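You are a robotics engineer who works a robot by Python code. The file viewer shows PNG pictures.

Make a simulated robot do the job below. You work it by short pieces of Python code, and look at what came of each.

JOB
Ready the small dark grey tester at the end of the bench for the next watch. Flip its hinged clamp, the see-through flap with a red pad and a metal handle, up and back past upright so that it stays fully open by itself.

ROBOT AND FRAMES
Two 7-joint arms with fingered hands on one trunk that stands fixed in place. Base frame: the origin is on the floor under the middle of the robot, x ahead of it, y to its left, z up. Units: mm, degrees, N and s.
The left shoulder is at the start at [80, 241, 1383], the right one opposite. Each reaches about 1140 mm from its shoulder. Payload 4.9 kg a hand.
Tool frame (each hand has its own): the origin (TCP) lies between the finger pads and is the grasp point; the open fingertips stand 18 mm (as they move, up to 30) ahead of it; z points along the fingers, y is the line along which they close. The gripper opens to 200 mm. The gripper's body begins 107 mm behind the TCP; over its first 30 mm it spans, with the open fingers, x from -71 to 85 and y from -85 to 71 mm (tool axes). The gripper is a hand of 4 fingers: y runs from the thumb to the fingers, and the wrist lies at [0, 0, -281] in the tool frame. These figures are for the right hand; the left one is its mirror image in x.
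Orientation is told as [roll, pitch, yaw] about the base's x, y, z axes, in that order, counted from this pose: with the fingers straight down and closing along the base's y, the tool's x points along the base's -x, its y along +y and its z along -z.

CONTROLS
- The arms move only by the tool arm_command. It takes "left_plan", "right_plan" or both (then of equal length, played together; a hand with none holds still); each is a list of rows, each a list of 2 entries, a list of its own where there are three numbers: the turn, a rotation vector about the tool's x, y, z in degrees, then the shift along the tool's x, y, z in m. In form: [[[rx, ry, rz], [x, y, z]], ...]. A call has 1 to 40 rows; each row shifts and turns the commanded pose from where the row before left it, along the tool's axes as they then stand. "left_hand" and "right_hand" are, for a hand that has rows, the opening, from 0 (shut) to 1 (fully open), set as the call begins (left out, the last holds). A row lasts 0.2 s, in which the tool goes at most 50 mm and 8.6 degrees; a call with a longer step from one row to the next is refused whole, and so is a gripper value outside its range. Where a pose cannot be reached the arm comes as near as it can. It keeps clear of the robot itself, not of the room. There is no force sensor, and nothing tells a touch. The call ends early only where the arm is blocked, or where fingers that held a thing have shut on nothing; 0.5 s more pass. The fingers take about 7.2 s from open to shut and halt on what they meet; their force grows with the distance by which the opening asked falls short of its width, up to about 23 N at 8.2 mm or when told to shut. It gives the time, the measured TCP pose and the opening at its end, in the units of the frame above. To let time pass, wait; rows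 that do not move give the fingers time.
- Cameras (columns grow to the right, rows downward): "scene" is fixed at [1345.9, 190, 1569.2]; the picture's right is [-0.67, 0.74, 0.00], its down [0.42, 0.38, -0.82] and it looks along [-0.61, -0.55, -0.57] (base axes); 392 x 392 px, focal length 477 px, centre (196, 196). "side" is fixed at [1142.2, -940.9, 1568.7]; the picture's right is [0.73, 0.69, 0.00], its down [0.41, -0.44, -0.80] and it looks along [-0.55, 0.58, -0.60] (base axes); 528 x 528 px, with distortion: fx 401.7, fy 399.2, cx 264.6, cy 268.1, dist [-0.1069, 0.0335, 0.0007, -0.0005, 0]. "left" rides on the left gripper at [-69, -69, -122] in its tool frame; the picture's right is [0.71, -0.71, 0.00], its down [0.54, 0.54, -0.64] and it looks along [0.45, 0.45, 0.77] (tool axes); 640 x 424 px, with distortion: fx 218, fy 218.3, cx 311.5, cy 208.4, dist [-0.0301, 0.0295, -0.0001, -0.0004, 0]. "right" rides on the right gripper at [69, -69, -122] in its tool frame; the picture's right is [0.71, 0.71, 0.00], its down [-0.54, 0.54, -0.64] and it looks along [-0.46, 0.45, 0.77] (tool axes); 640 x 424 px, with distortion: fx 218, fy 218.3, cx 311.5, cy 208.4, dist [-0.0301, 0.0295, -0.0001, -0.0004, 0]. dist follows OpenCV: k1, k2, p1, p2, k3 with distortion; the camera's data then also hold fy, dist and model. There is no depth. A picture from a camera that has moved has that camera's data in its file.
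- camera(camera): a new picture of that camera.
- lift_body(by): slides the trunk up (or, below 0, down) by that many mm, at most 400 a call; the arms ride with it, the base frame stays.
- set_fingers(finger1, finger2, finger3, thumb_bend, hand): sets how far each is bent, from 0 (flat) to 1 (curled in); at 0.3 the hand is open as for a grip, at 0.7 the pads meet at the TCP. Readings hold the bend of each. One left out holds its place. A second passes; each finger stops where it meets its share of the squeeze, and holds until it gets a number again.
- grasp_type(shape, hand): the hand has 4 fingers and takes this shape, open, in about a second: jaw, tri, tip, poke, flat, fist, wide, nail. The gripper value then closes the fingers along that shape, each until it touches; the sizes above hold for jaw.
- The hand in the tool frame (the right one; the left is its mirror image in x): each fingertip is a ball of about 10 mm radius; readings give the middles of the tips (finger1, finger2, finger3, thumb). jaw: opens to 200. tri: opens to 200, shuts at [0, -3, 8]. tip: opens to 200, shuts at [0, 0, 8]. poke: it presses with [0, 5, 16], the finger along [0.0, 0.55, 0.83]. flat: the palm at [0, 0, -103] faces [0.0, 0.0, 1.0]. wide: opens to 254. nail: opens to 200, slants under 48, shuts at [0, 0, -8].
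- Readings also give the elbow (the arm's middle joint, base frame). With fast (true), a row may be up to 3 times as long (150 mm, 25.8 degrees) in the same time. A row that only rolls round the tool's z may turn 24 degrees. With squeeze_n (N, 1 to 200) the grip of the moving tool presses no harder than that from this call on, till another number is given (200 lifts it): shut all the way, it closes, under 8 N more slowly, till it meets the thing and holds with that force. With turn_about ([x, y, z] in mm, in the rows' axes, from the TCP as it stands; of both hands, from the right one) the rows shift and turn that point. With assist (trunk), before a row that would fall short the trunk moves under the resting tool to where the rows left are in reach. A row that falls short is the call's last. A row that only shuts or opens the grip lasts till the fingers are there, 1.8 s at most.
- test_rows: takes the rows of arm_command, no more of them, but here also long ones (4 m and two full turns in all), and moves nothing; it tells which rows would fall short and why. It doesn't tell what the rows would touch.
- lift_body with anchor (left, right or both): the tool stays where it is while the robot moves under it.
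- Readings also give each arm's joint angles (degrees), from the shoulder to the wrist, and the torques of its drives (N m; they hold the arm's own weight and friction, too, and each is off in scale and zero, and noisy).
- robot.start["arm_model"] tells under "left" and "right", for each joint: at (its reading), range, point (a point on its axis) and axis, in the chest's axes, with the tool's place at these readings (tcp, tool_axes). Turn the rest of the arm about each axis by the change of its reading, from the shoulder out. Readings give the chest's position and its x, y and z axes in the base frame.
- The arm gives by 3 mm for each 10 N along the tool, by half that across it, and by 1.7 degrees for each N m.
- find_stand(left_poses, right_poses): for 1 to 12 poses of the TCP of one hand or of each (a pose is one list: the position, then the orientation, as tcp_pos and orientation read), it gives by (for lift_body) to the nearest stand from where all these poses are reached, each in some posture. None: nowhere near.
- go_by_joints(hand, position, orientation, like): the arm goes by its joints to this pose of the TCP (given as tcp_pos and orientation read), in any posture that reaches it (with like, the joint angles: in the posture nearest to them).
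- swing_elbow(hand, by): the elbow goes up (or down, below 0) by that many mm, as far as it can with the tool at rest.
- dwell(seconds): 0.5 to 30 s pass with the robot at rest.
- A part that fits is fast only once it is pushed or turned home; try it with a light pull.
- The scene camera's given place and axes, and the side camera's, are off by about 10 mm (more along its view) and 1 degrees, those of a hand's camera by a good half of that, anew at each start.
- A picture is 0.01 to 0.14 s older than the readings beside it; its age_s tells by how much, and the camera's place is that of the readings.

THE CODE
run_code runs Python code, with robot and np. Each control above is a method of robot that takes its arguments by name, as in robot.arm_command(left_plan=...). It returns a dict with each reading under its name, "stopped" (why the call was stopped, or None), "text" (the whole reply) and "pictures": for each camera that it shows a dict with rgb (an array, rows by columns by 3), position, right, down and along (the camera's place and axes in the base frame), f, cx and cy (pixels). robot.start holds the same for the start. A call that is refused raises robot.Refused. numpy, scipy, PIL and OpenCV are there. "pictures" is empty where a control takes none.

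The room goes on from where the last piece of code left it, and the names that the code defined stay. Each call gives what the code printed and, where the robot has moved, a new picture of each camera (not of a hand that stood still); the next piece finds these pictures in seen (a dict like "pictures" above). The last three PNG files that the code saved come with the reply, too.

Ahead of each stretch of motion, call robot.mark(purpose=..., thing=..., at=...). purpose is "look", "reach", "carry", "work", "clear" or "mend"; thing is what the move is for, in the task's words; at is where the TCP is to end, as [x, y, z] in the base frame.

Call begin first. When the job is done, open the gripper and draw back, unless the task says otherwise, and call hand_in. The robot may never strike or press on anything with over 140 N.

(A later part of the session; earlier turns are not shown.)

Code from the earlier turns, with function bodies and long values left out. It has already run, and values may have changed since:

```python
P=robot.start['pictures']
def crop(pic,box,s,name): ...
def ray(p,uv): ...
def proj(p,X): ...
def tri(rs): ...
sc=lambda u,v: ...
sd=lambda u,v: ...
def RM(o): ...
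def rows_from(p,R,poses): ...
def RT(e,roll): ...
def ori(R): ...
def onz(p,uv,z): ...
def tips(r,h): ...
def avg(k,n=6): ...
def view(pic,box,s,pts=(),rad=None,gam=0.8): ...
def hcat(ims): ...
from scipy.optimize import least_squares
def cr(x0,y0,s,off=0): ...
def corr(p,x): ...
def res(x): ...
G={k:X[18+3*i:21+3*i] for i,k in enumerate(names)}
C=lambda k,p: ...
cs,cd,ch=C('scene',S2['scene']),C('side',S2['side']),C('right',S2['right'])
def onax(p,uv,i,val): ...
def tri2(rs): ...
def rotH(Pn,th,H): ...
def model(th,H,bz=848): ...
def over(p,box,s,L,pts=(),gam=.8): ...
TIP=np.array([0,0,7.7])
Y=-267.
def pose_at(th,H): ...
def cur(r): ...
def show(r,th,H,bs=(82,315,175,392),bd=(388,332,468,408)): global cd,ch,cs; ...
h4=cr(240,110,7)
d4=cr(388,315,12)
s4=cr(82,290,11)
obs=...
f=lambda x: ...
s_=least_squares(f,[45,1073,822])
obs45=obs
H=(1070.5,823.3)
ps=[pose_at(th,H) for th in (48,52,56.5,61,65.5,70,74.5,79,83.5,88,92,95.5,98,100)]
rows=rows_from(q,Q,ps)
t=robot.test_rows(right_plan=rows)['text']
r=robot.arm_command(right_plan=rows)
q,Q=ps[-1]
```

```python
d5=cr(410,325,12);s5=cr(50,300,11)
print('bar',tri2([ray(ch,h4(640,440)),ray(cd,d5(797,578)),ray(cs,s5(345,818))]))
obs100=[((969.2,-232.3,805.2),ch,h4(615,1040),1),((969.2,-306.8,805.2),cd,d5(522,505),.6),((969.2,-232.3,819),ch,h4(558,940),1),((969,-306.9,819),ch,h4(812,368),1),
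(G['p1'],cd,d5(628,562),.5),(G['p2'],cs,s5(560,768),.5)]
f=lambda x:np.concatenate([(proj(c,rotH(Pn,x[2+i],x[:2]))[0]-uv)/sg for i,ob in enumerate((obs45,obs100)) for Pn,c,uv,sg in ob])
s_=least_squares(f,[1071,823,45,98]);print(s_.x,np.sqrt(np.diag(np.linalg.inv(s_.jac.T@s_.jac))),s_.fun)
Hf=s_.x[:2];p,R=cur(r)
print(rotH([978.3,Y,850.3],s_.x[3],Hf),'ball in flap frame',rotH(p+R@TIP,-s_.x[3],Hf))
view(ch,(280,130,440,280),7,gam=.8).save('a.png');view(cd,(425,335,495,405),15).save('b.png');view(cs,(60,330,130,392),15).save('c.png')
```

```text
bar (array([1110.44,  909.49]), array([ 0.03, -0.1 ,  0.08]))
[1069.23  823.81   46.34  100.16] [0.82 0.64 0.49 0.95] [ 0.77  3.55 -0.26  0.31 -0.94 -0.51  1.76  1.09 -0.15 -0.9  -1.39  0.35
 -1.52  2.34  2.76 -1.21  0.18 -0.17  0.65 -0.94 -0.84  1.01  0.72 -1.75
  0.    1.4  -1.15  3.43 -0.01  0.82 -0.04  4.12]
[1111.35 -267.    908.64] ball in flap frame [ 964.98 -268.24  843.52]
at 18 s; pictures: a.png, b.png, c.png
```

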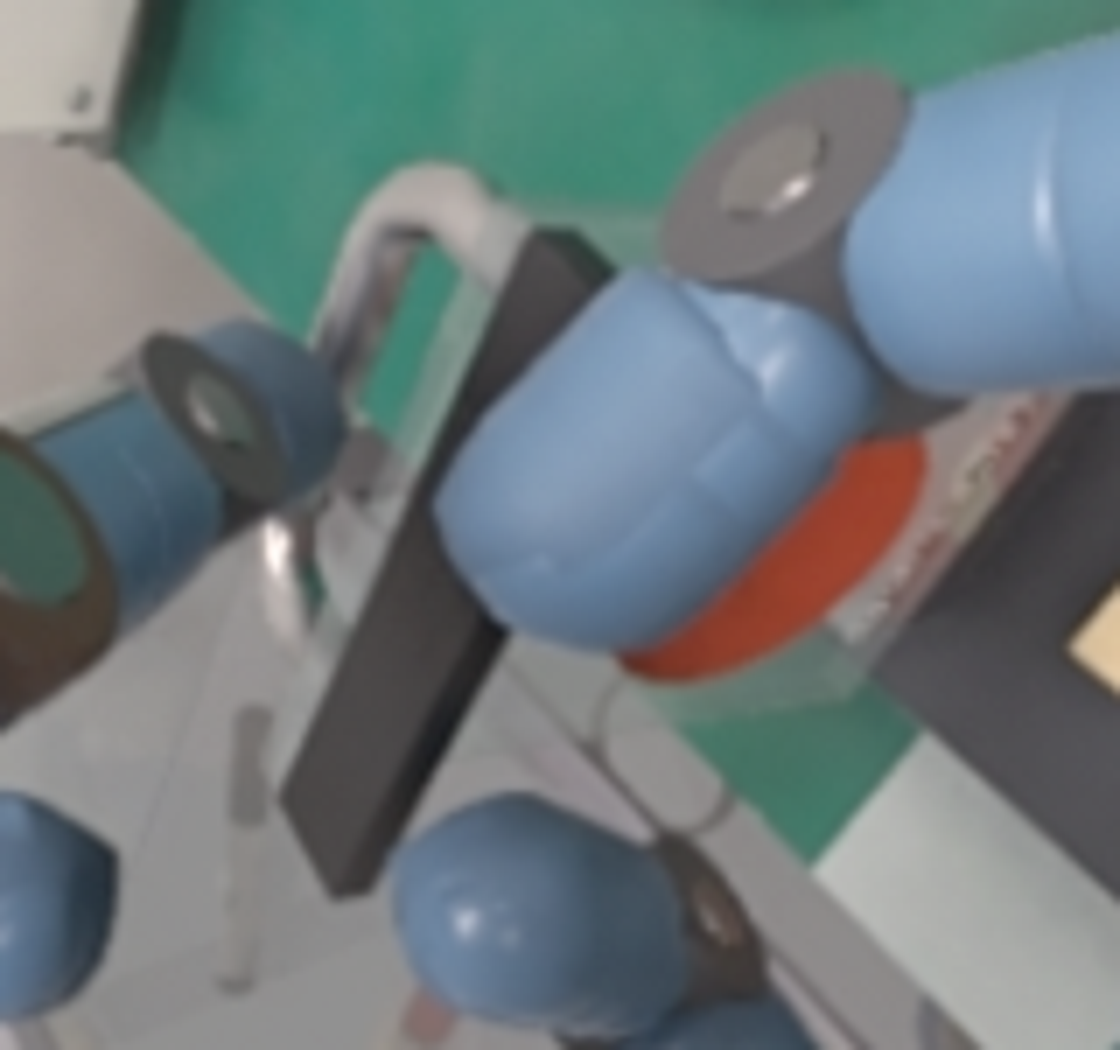

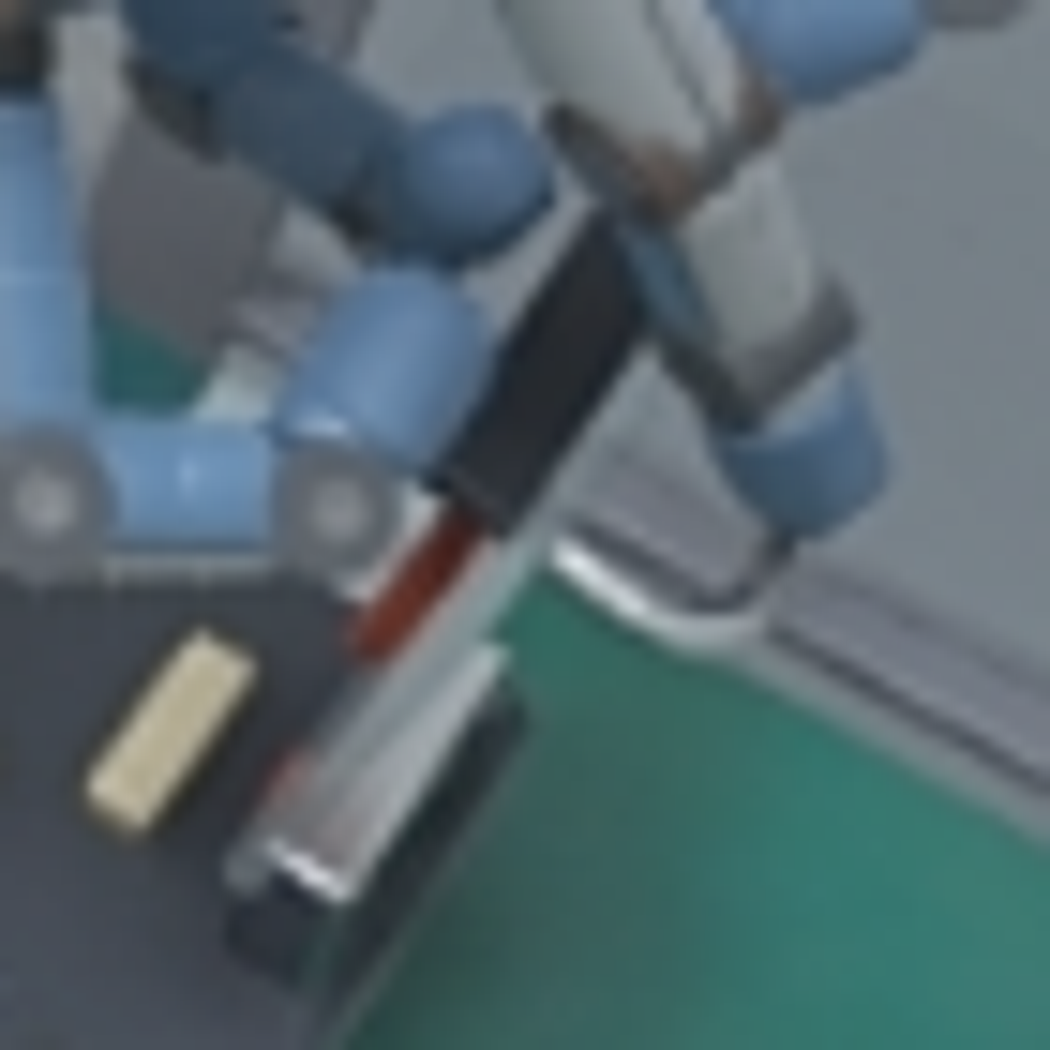

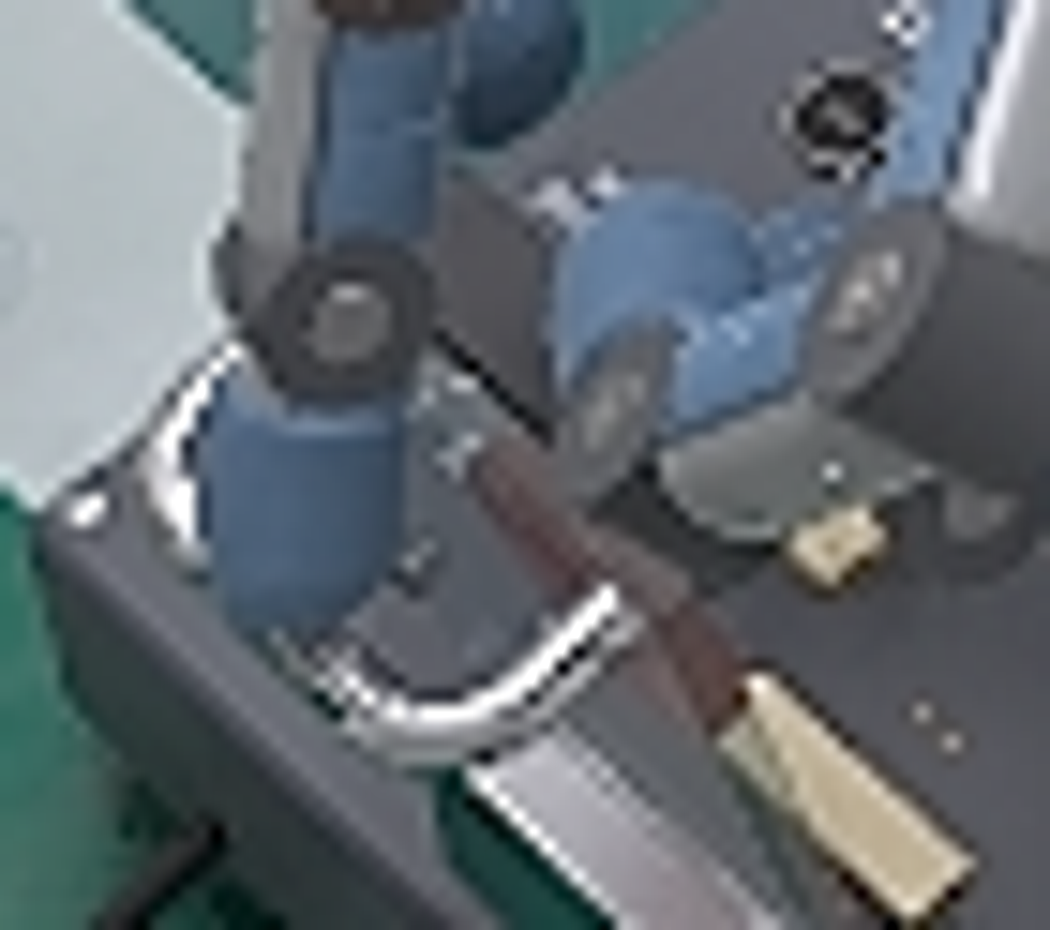

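```python
H=(1069.2,823.8)
def pose2(th,cx,cz,e,roll):
    R=RT(e,roll);return rotH([cx,-268,cz],th,H)-R@TIP,R
off=np.array([1.2,0,1.2])   # measured minus commanded
ps=[pose2(101.5,966.2,842.6,33.8,-63),pose2(104,967.2,841.5,34.3,-66.5),pose2(106.5,967.7,840.8,34.7,-70),pose2(108,967.8,840.7,35,-72)]
ps=[(a_-off,b_) for a_,b_ in ps]
rows=rows_from(q,Q,ps);print(np.round([x[1] for x in rows],4)*1000)
robot.mark(purpose='work',thing="the tester's hinged clamp",at=ps[-1][0].tolist())
r=robot.arm_command(right_plan=rows);q,Q=ps[-1]
print(q);show(r,108,H,(50,300,150,392),(410,325,500,415))
```

```text
[[ 1.1 -0.2  2.1]
 [ 0.2  0.4  3.8]
 [-0.  -0.1  3.9]
 [-0.1 -0.3  2.6]]
[1109.1  -268.    918.23]
{'stopped': None, 'right_tcp_pos': [1109.6, -270.5, 921.8], 'right_orientation': [-53.9, -14.3, 79.6], 'right_finger_gap': 0.1, 'right_shape': 'poke', 'right_bend': [0.75, 0.76, 0.75, 0.79], 'right_fingertips': [[33.8, -2.1, -37.5], [-0.7, 34.3, -40.1], [-35.2, 0.3, -37.5], [0.1, -1.0, 8.8]], 'right_joint angles': [-25.7, 91.8, 93.3, 57.7, 125.2, 44.1, -31.5], 'right_joint torques': [1.05, 37.62, -8.66, 2.73, 0.98, -0.11, 0.11], 'right_elbow': [497.4, -84.5, 1101.3], "right joints allow a turn about the tool's z of": [210.0, 0.0]}
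ball [1115.92 -270.52  917.4 ]
at 20 s; pictures: scene, right, side, a.png, b.png, c.png
```

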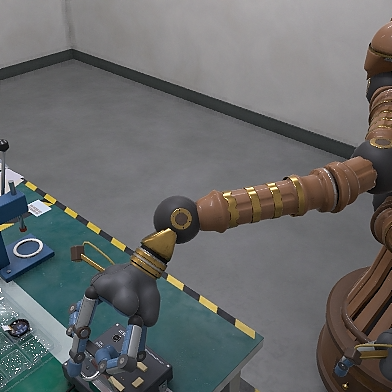

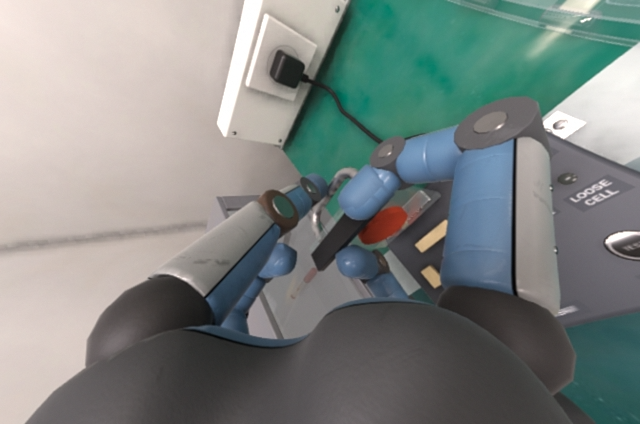

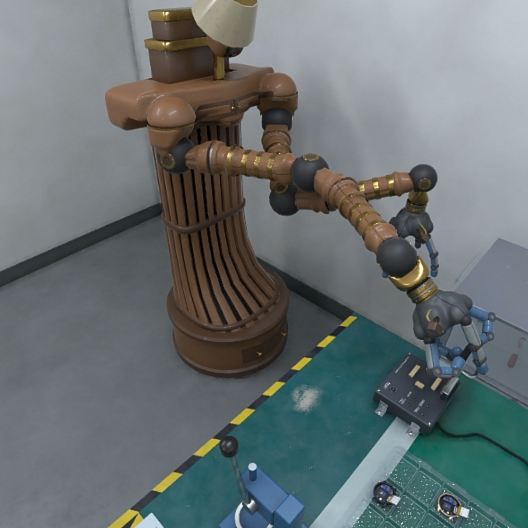

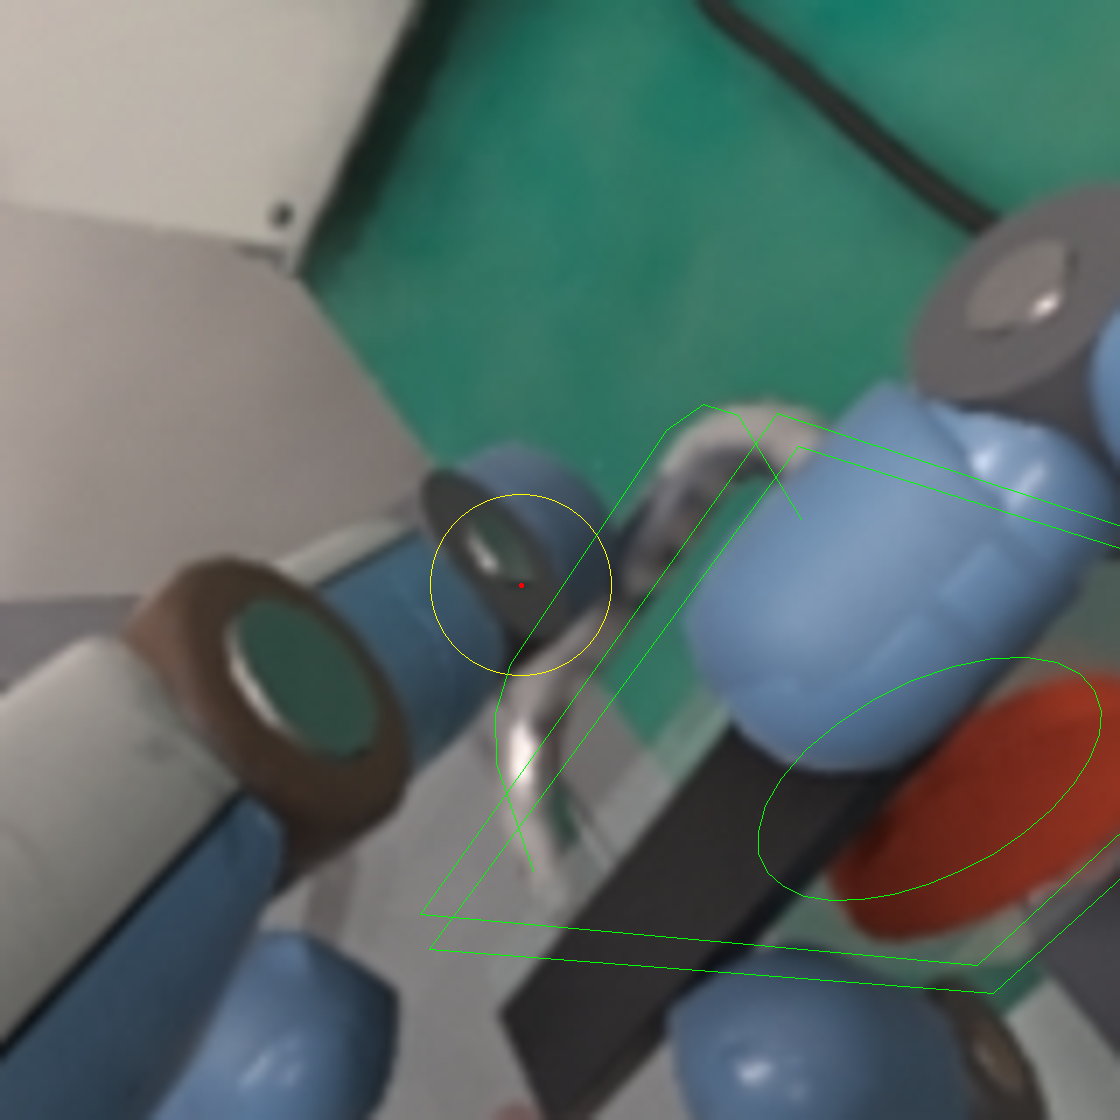

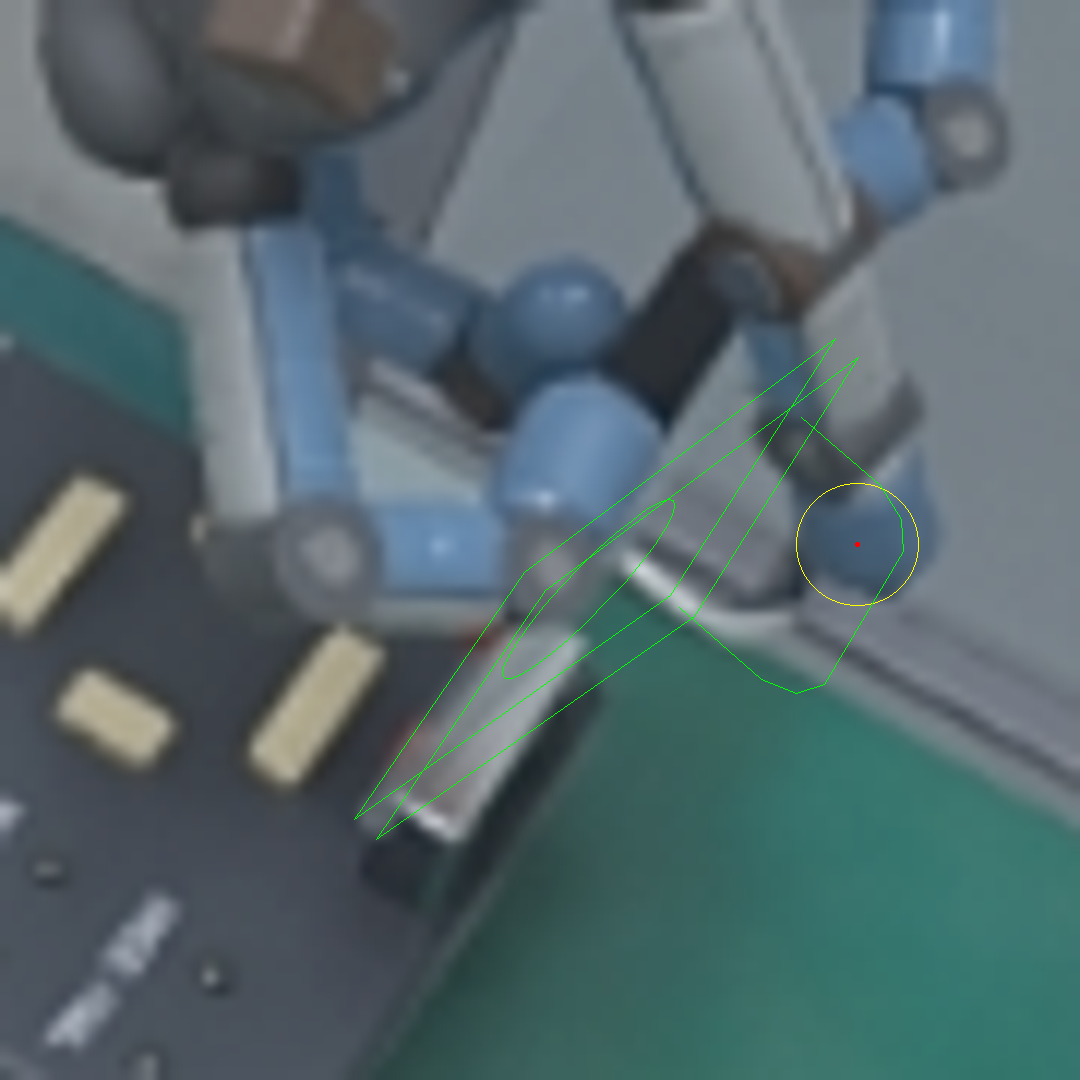

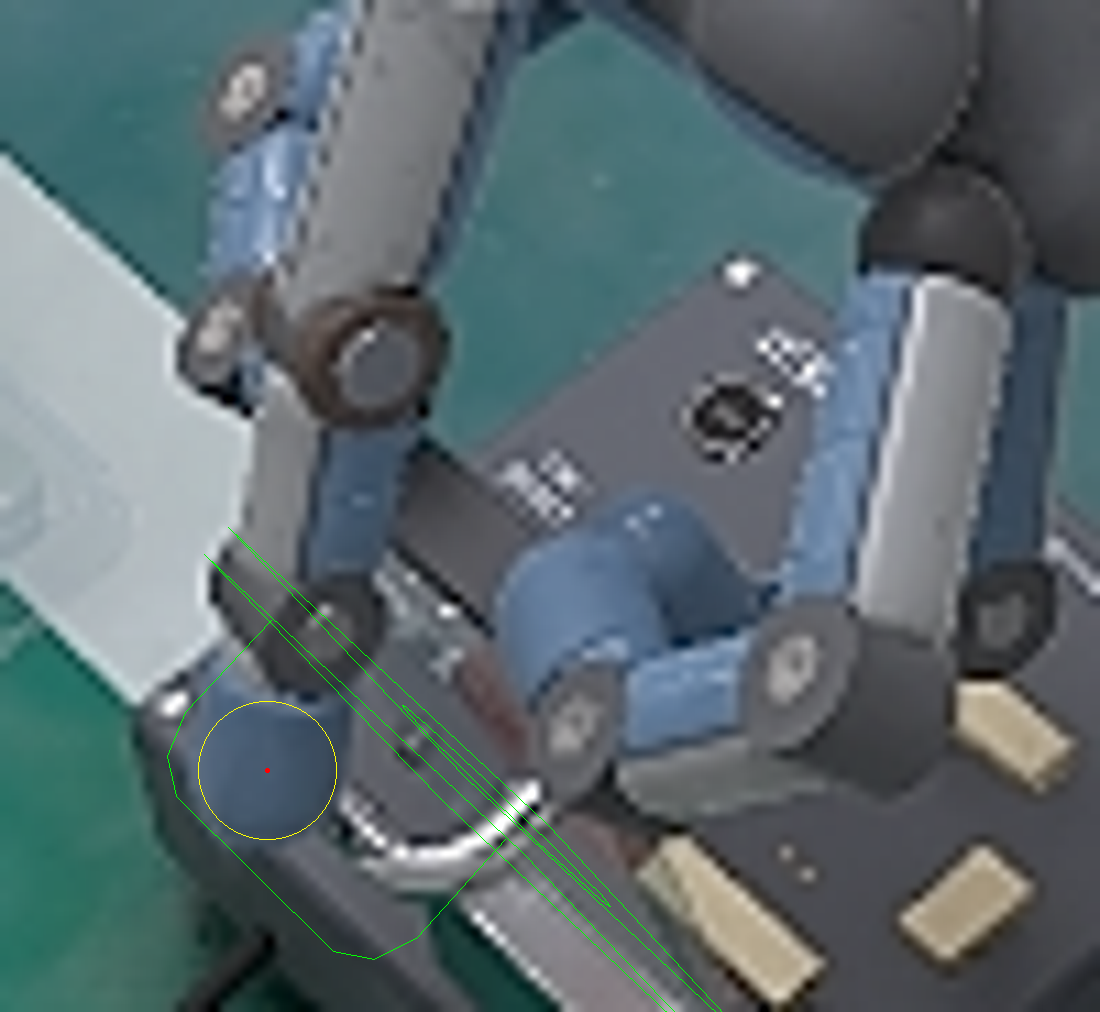

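```python
d=[(0,4),(-1,10),(-7,19),(-19,32),(-40,52),(-68,74),(-100,94),(-132,108),(-158,116),(-175,120)]
ps=[(q+np.array([dx,0,dz]),Q) for dx,dz in d]
rows=rows_from(q,Q,ps)
t=robot.test_rows(right_plan=rows)['text'];print(t);assert 'every row is in reach' in t
robot.mark(purpose='clear',thing="the tester's hinged clamp",at=ps[-1][0].tolist())
r=robot.arm_command(right_plan=rows);q,Q=ps[-1]
show(r,99.5,H,(55,305,155,392),(400,330,490,420))
view(ch,(300,20,620,300),3).save('a.png')
```

```text
every row is in reach
right fingertips at the last pose, as now bent (base frame): [[898.0, -301.0, 1054.0], [883.0, -257.0, 1036.0], [909.0, -235.0, 1070.0], [942.0, -268.0, 1035.0]]
{'stopped': None, 'right_tcp_pos': [934.0, -268.2, 1040.6], 'right_orientation': [-54.1, -14.5, 79.6], 'right_finger_gap': 0.1, 'right_shape': 'poke', 'right_bend': [0.75, 0.75, 0.75, 0.8], 'right_fingertips': [[34.8, -0.3, -39.3], [-0.4, 33.7, -38.5], [-35.2, 0.3, -37.5], [0.1, 0.6, 7.7]], 'right_joint angles': [-45.1, 103.2, 87.2, 97.6, 125.6, 60.7, -48.3], 'right_joint torques': [2.38, 32.53, -14.04, 0.35, 1.37, -0.36, 0.07], 'right_elbow': [413.3, 39.0, 1189.0], "right joints allow a turn about the tool's z of": [90.0, -60.0]}
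ball [ 940.34 -268.21 1036.23]
at 22 s; pictures: scene, right, side, b.png, c.png, a.png
```

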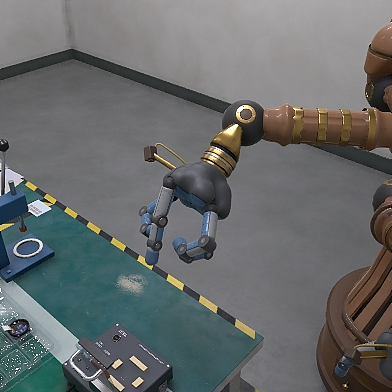

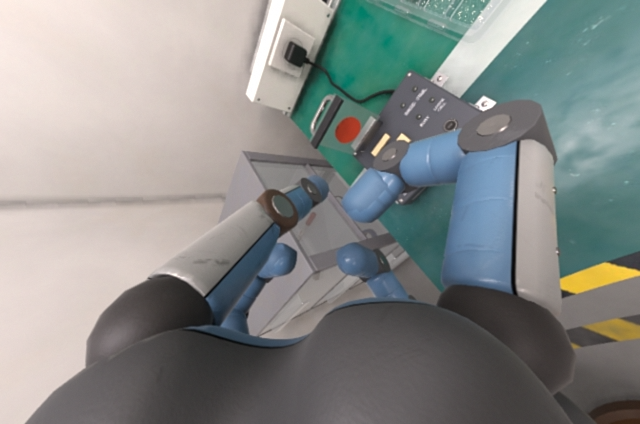

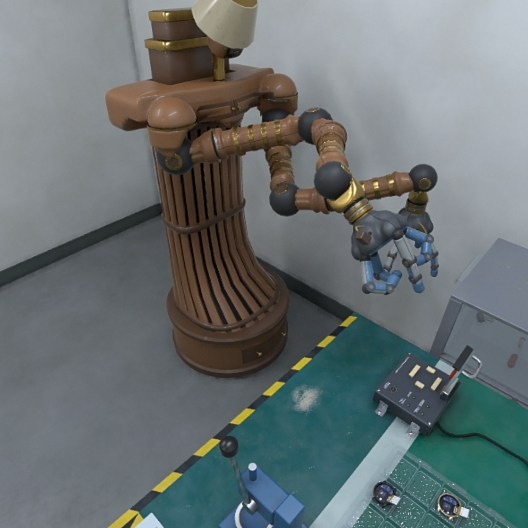

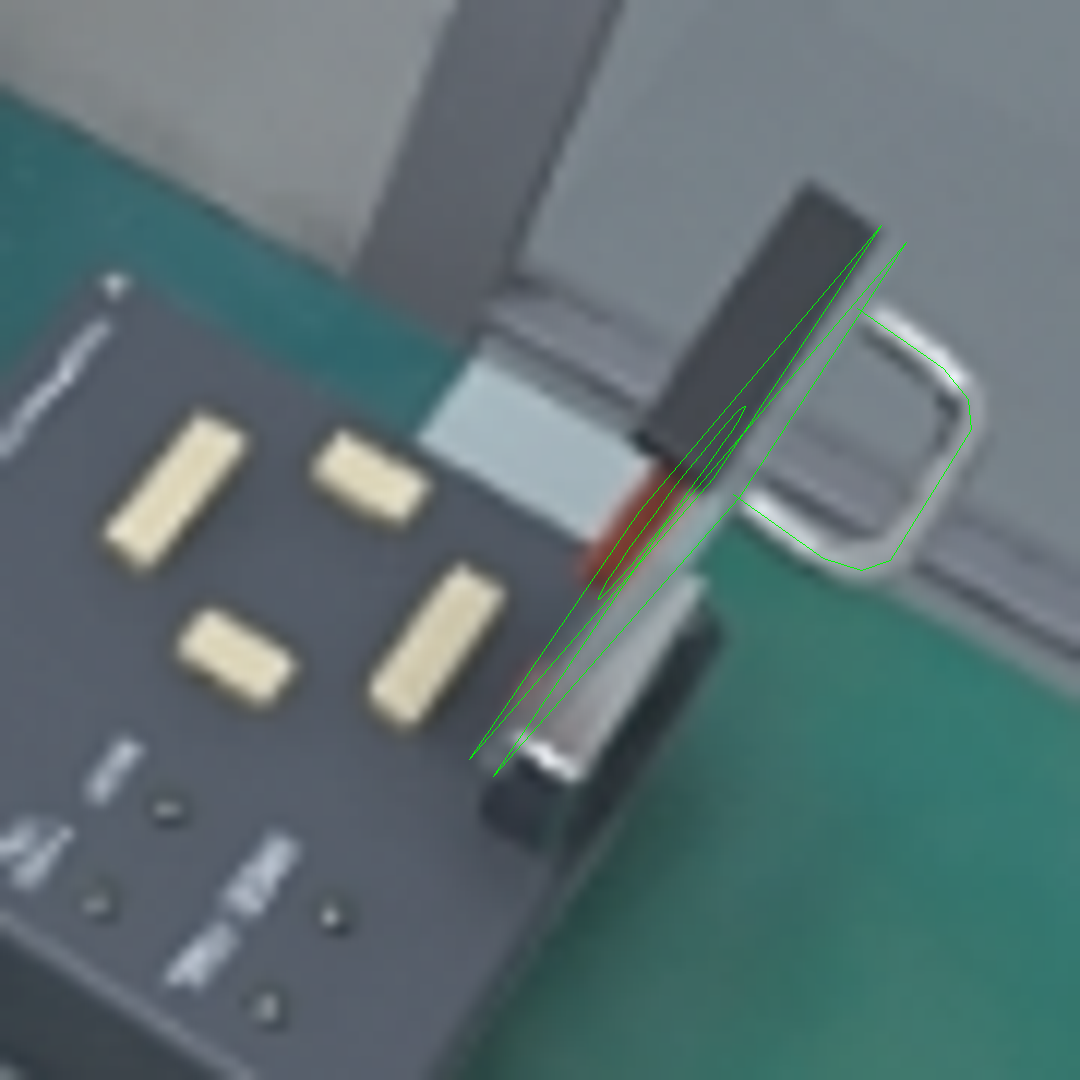

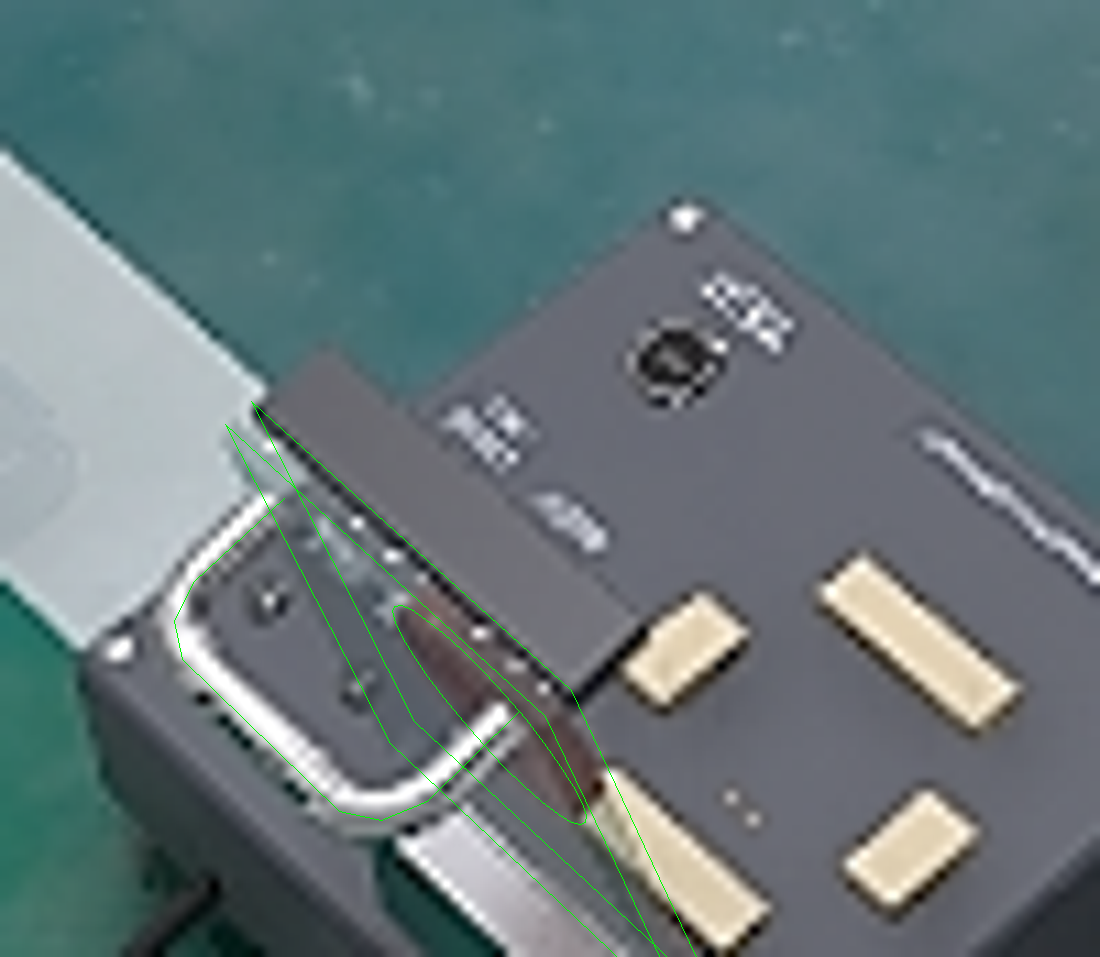

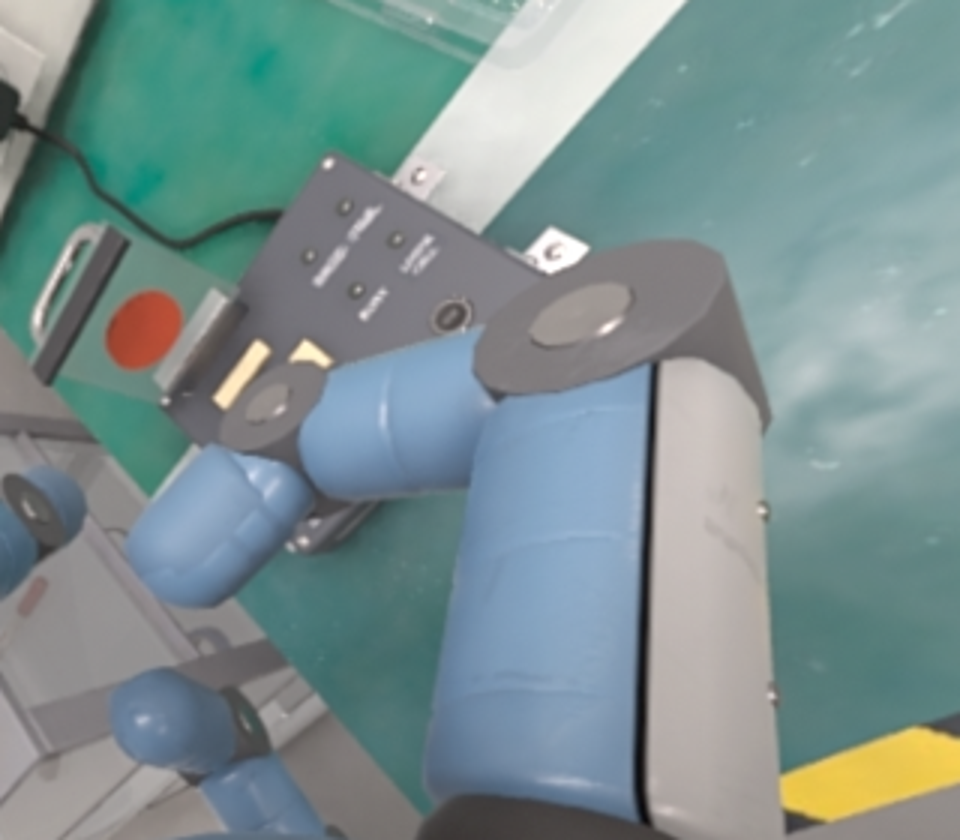

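```python
before=cd
robot.mark(purpose='clear',thing="the tester's hinged clamp",at=q.tolist())
r=robot.grasp_type(shape='jaw',hand='right');print(r['right_finger_gap'],r['t'])
after=C('side',avg('side',4))
hcat([view(x,(365,330,495,445),4) for x in (C('side',P['side']),before,after)]).save('a.png')
print(np.abs(after['rgb'][340:405,435:490].astype(float)-before['rgb'][340:405,435:490]).mean())
```

```text
190.2 23.1
0.6493240093240094
at 23 s; pictures: scene, right, side, a.png
```

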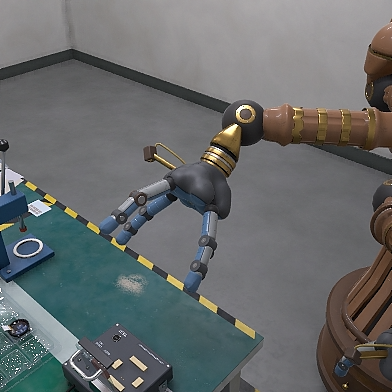

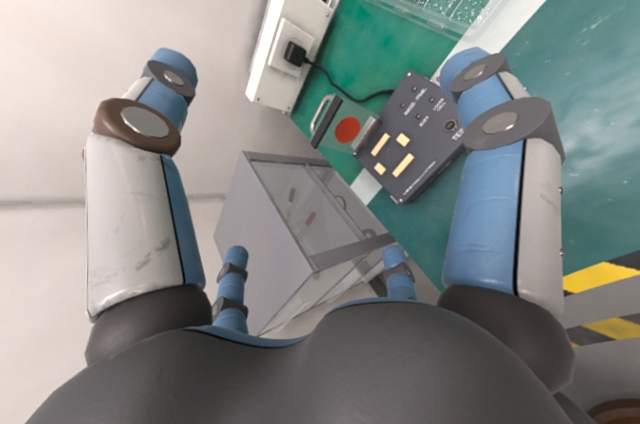

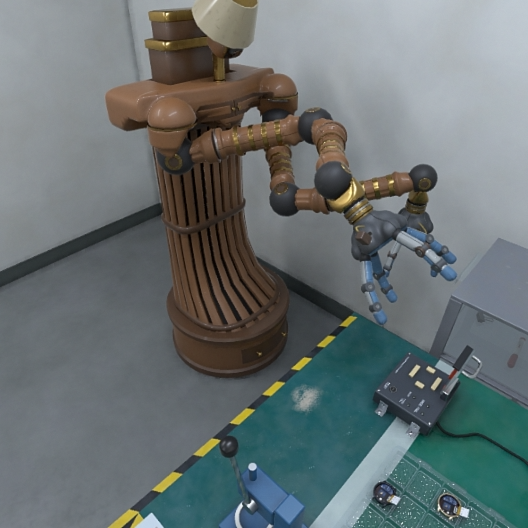

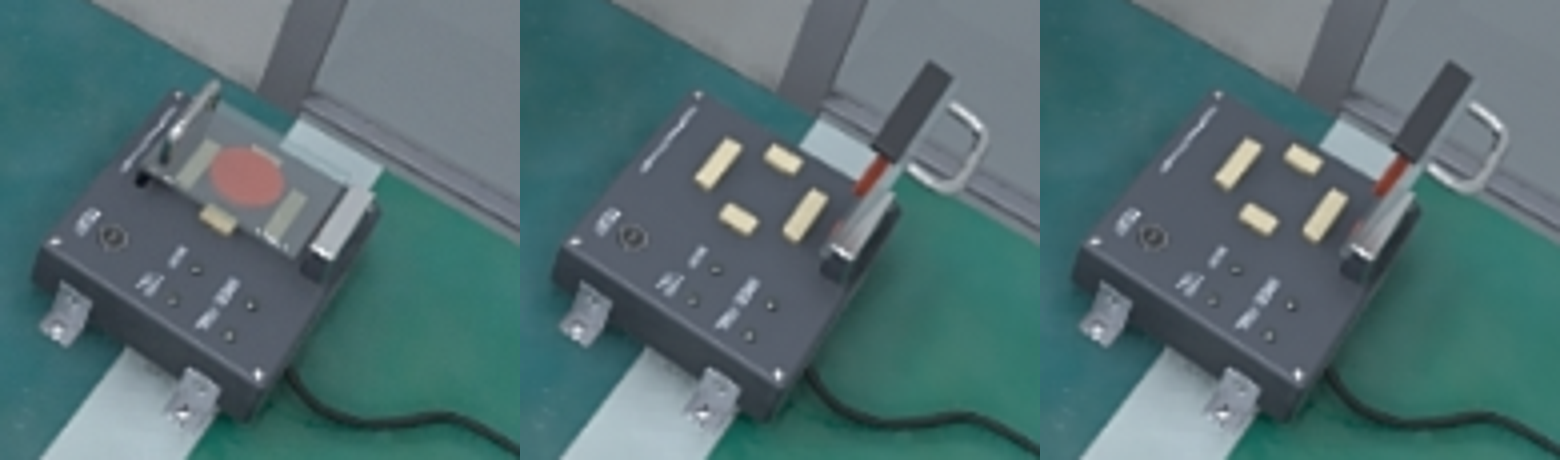

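Request:
hand_in()

```text
Handed in.
```

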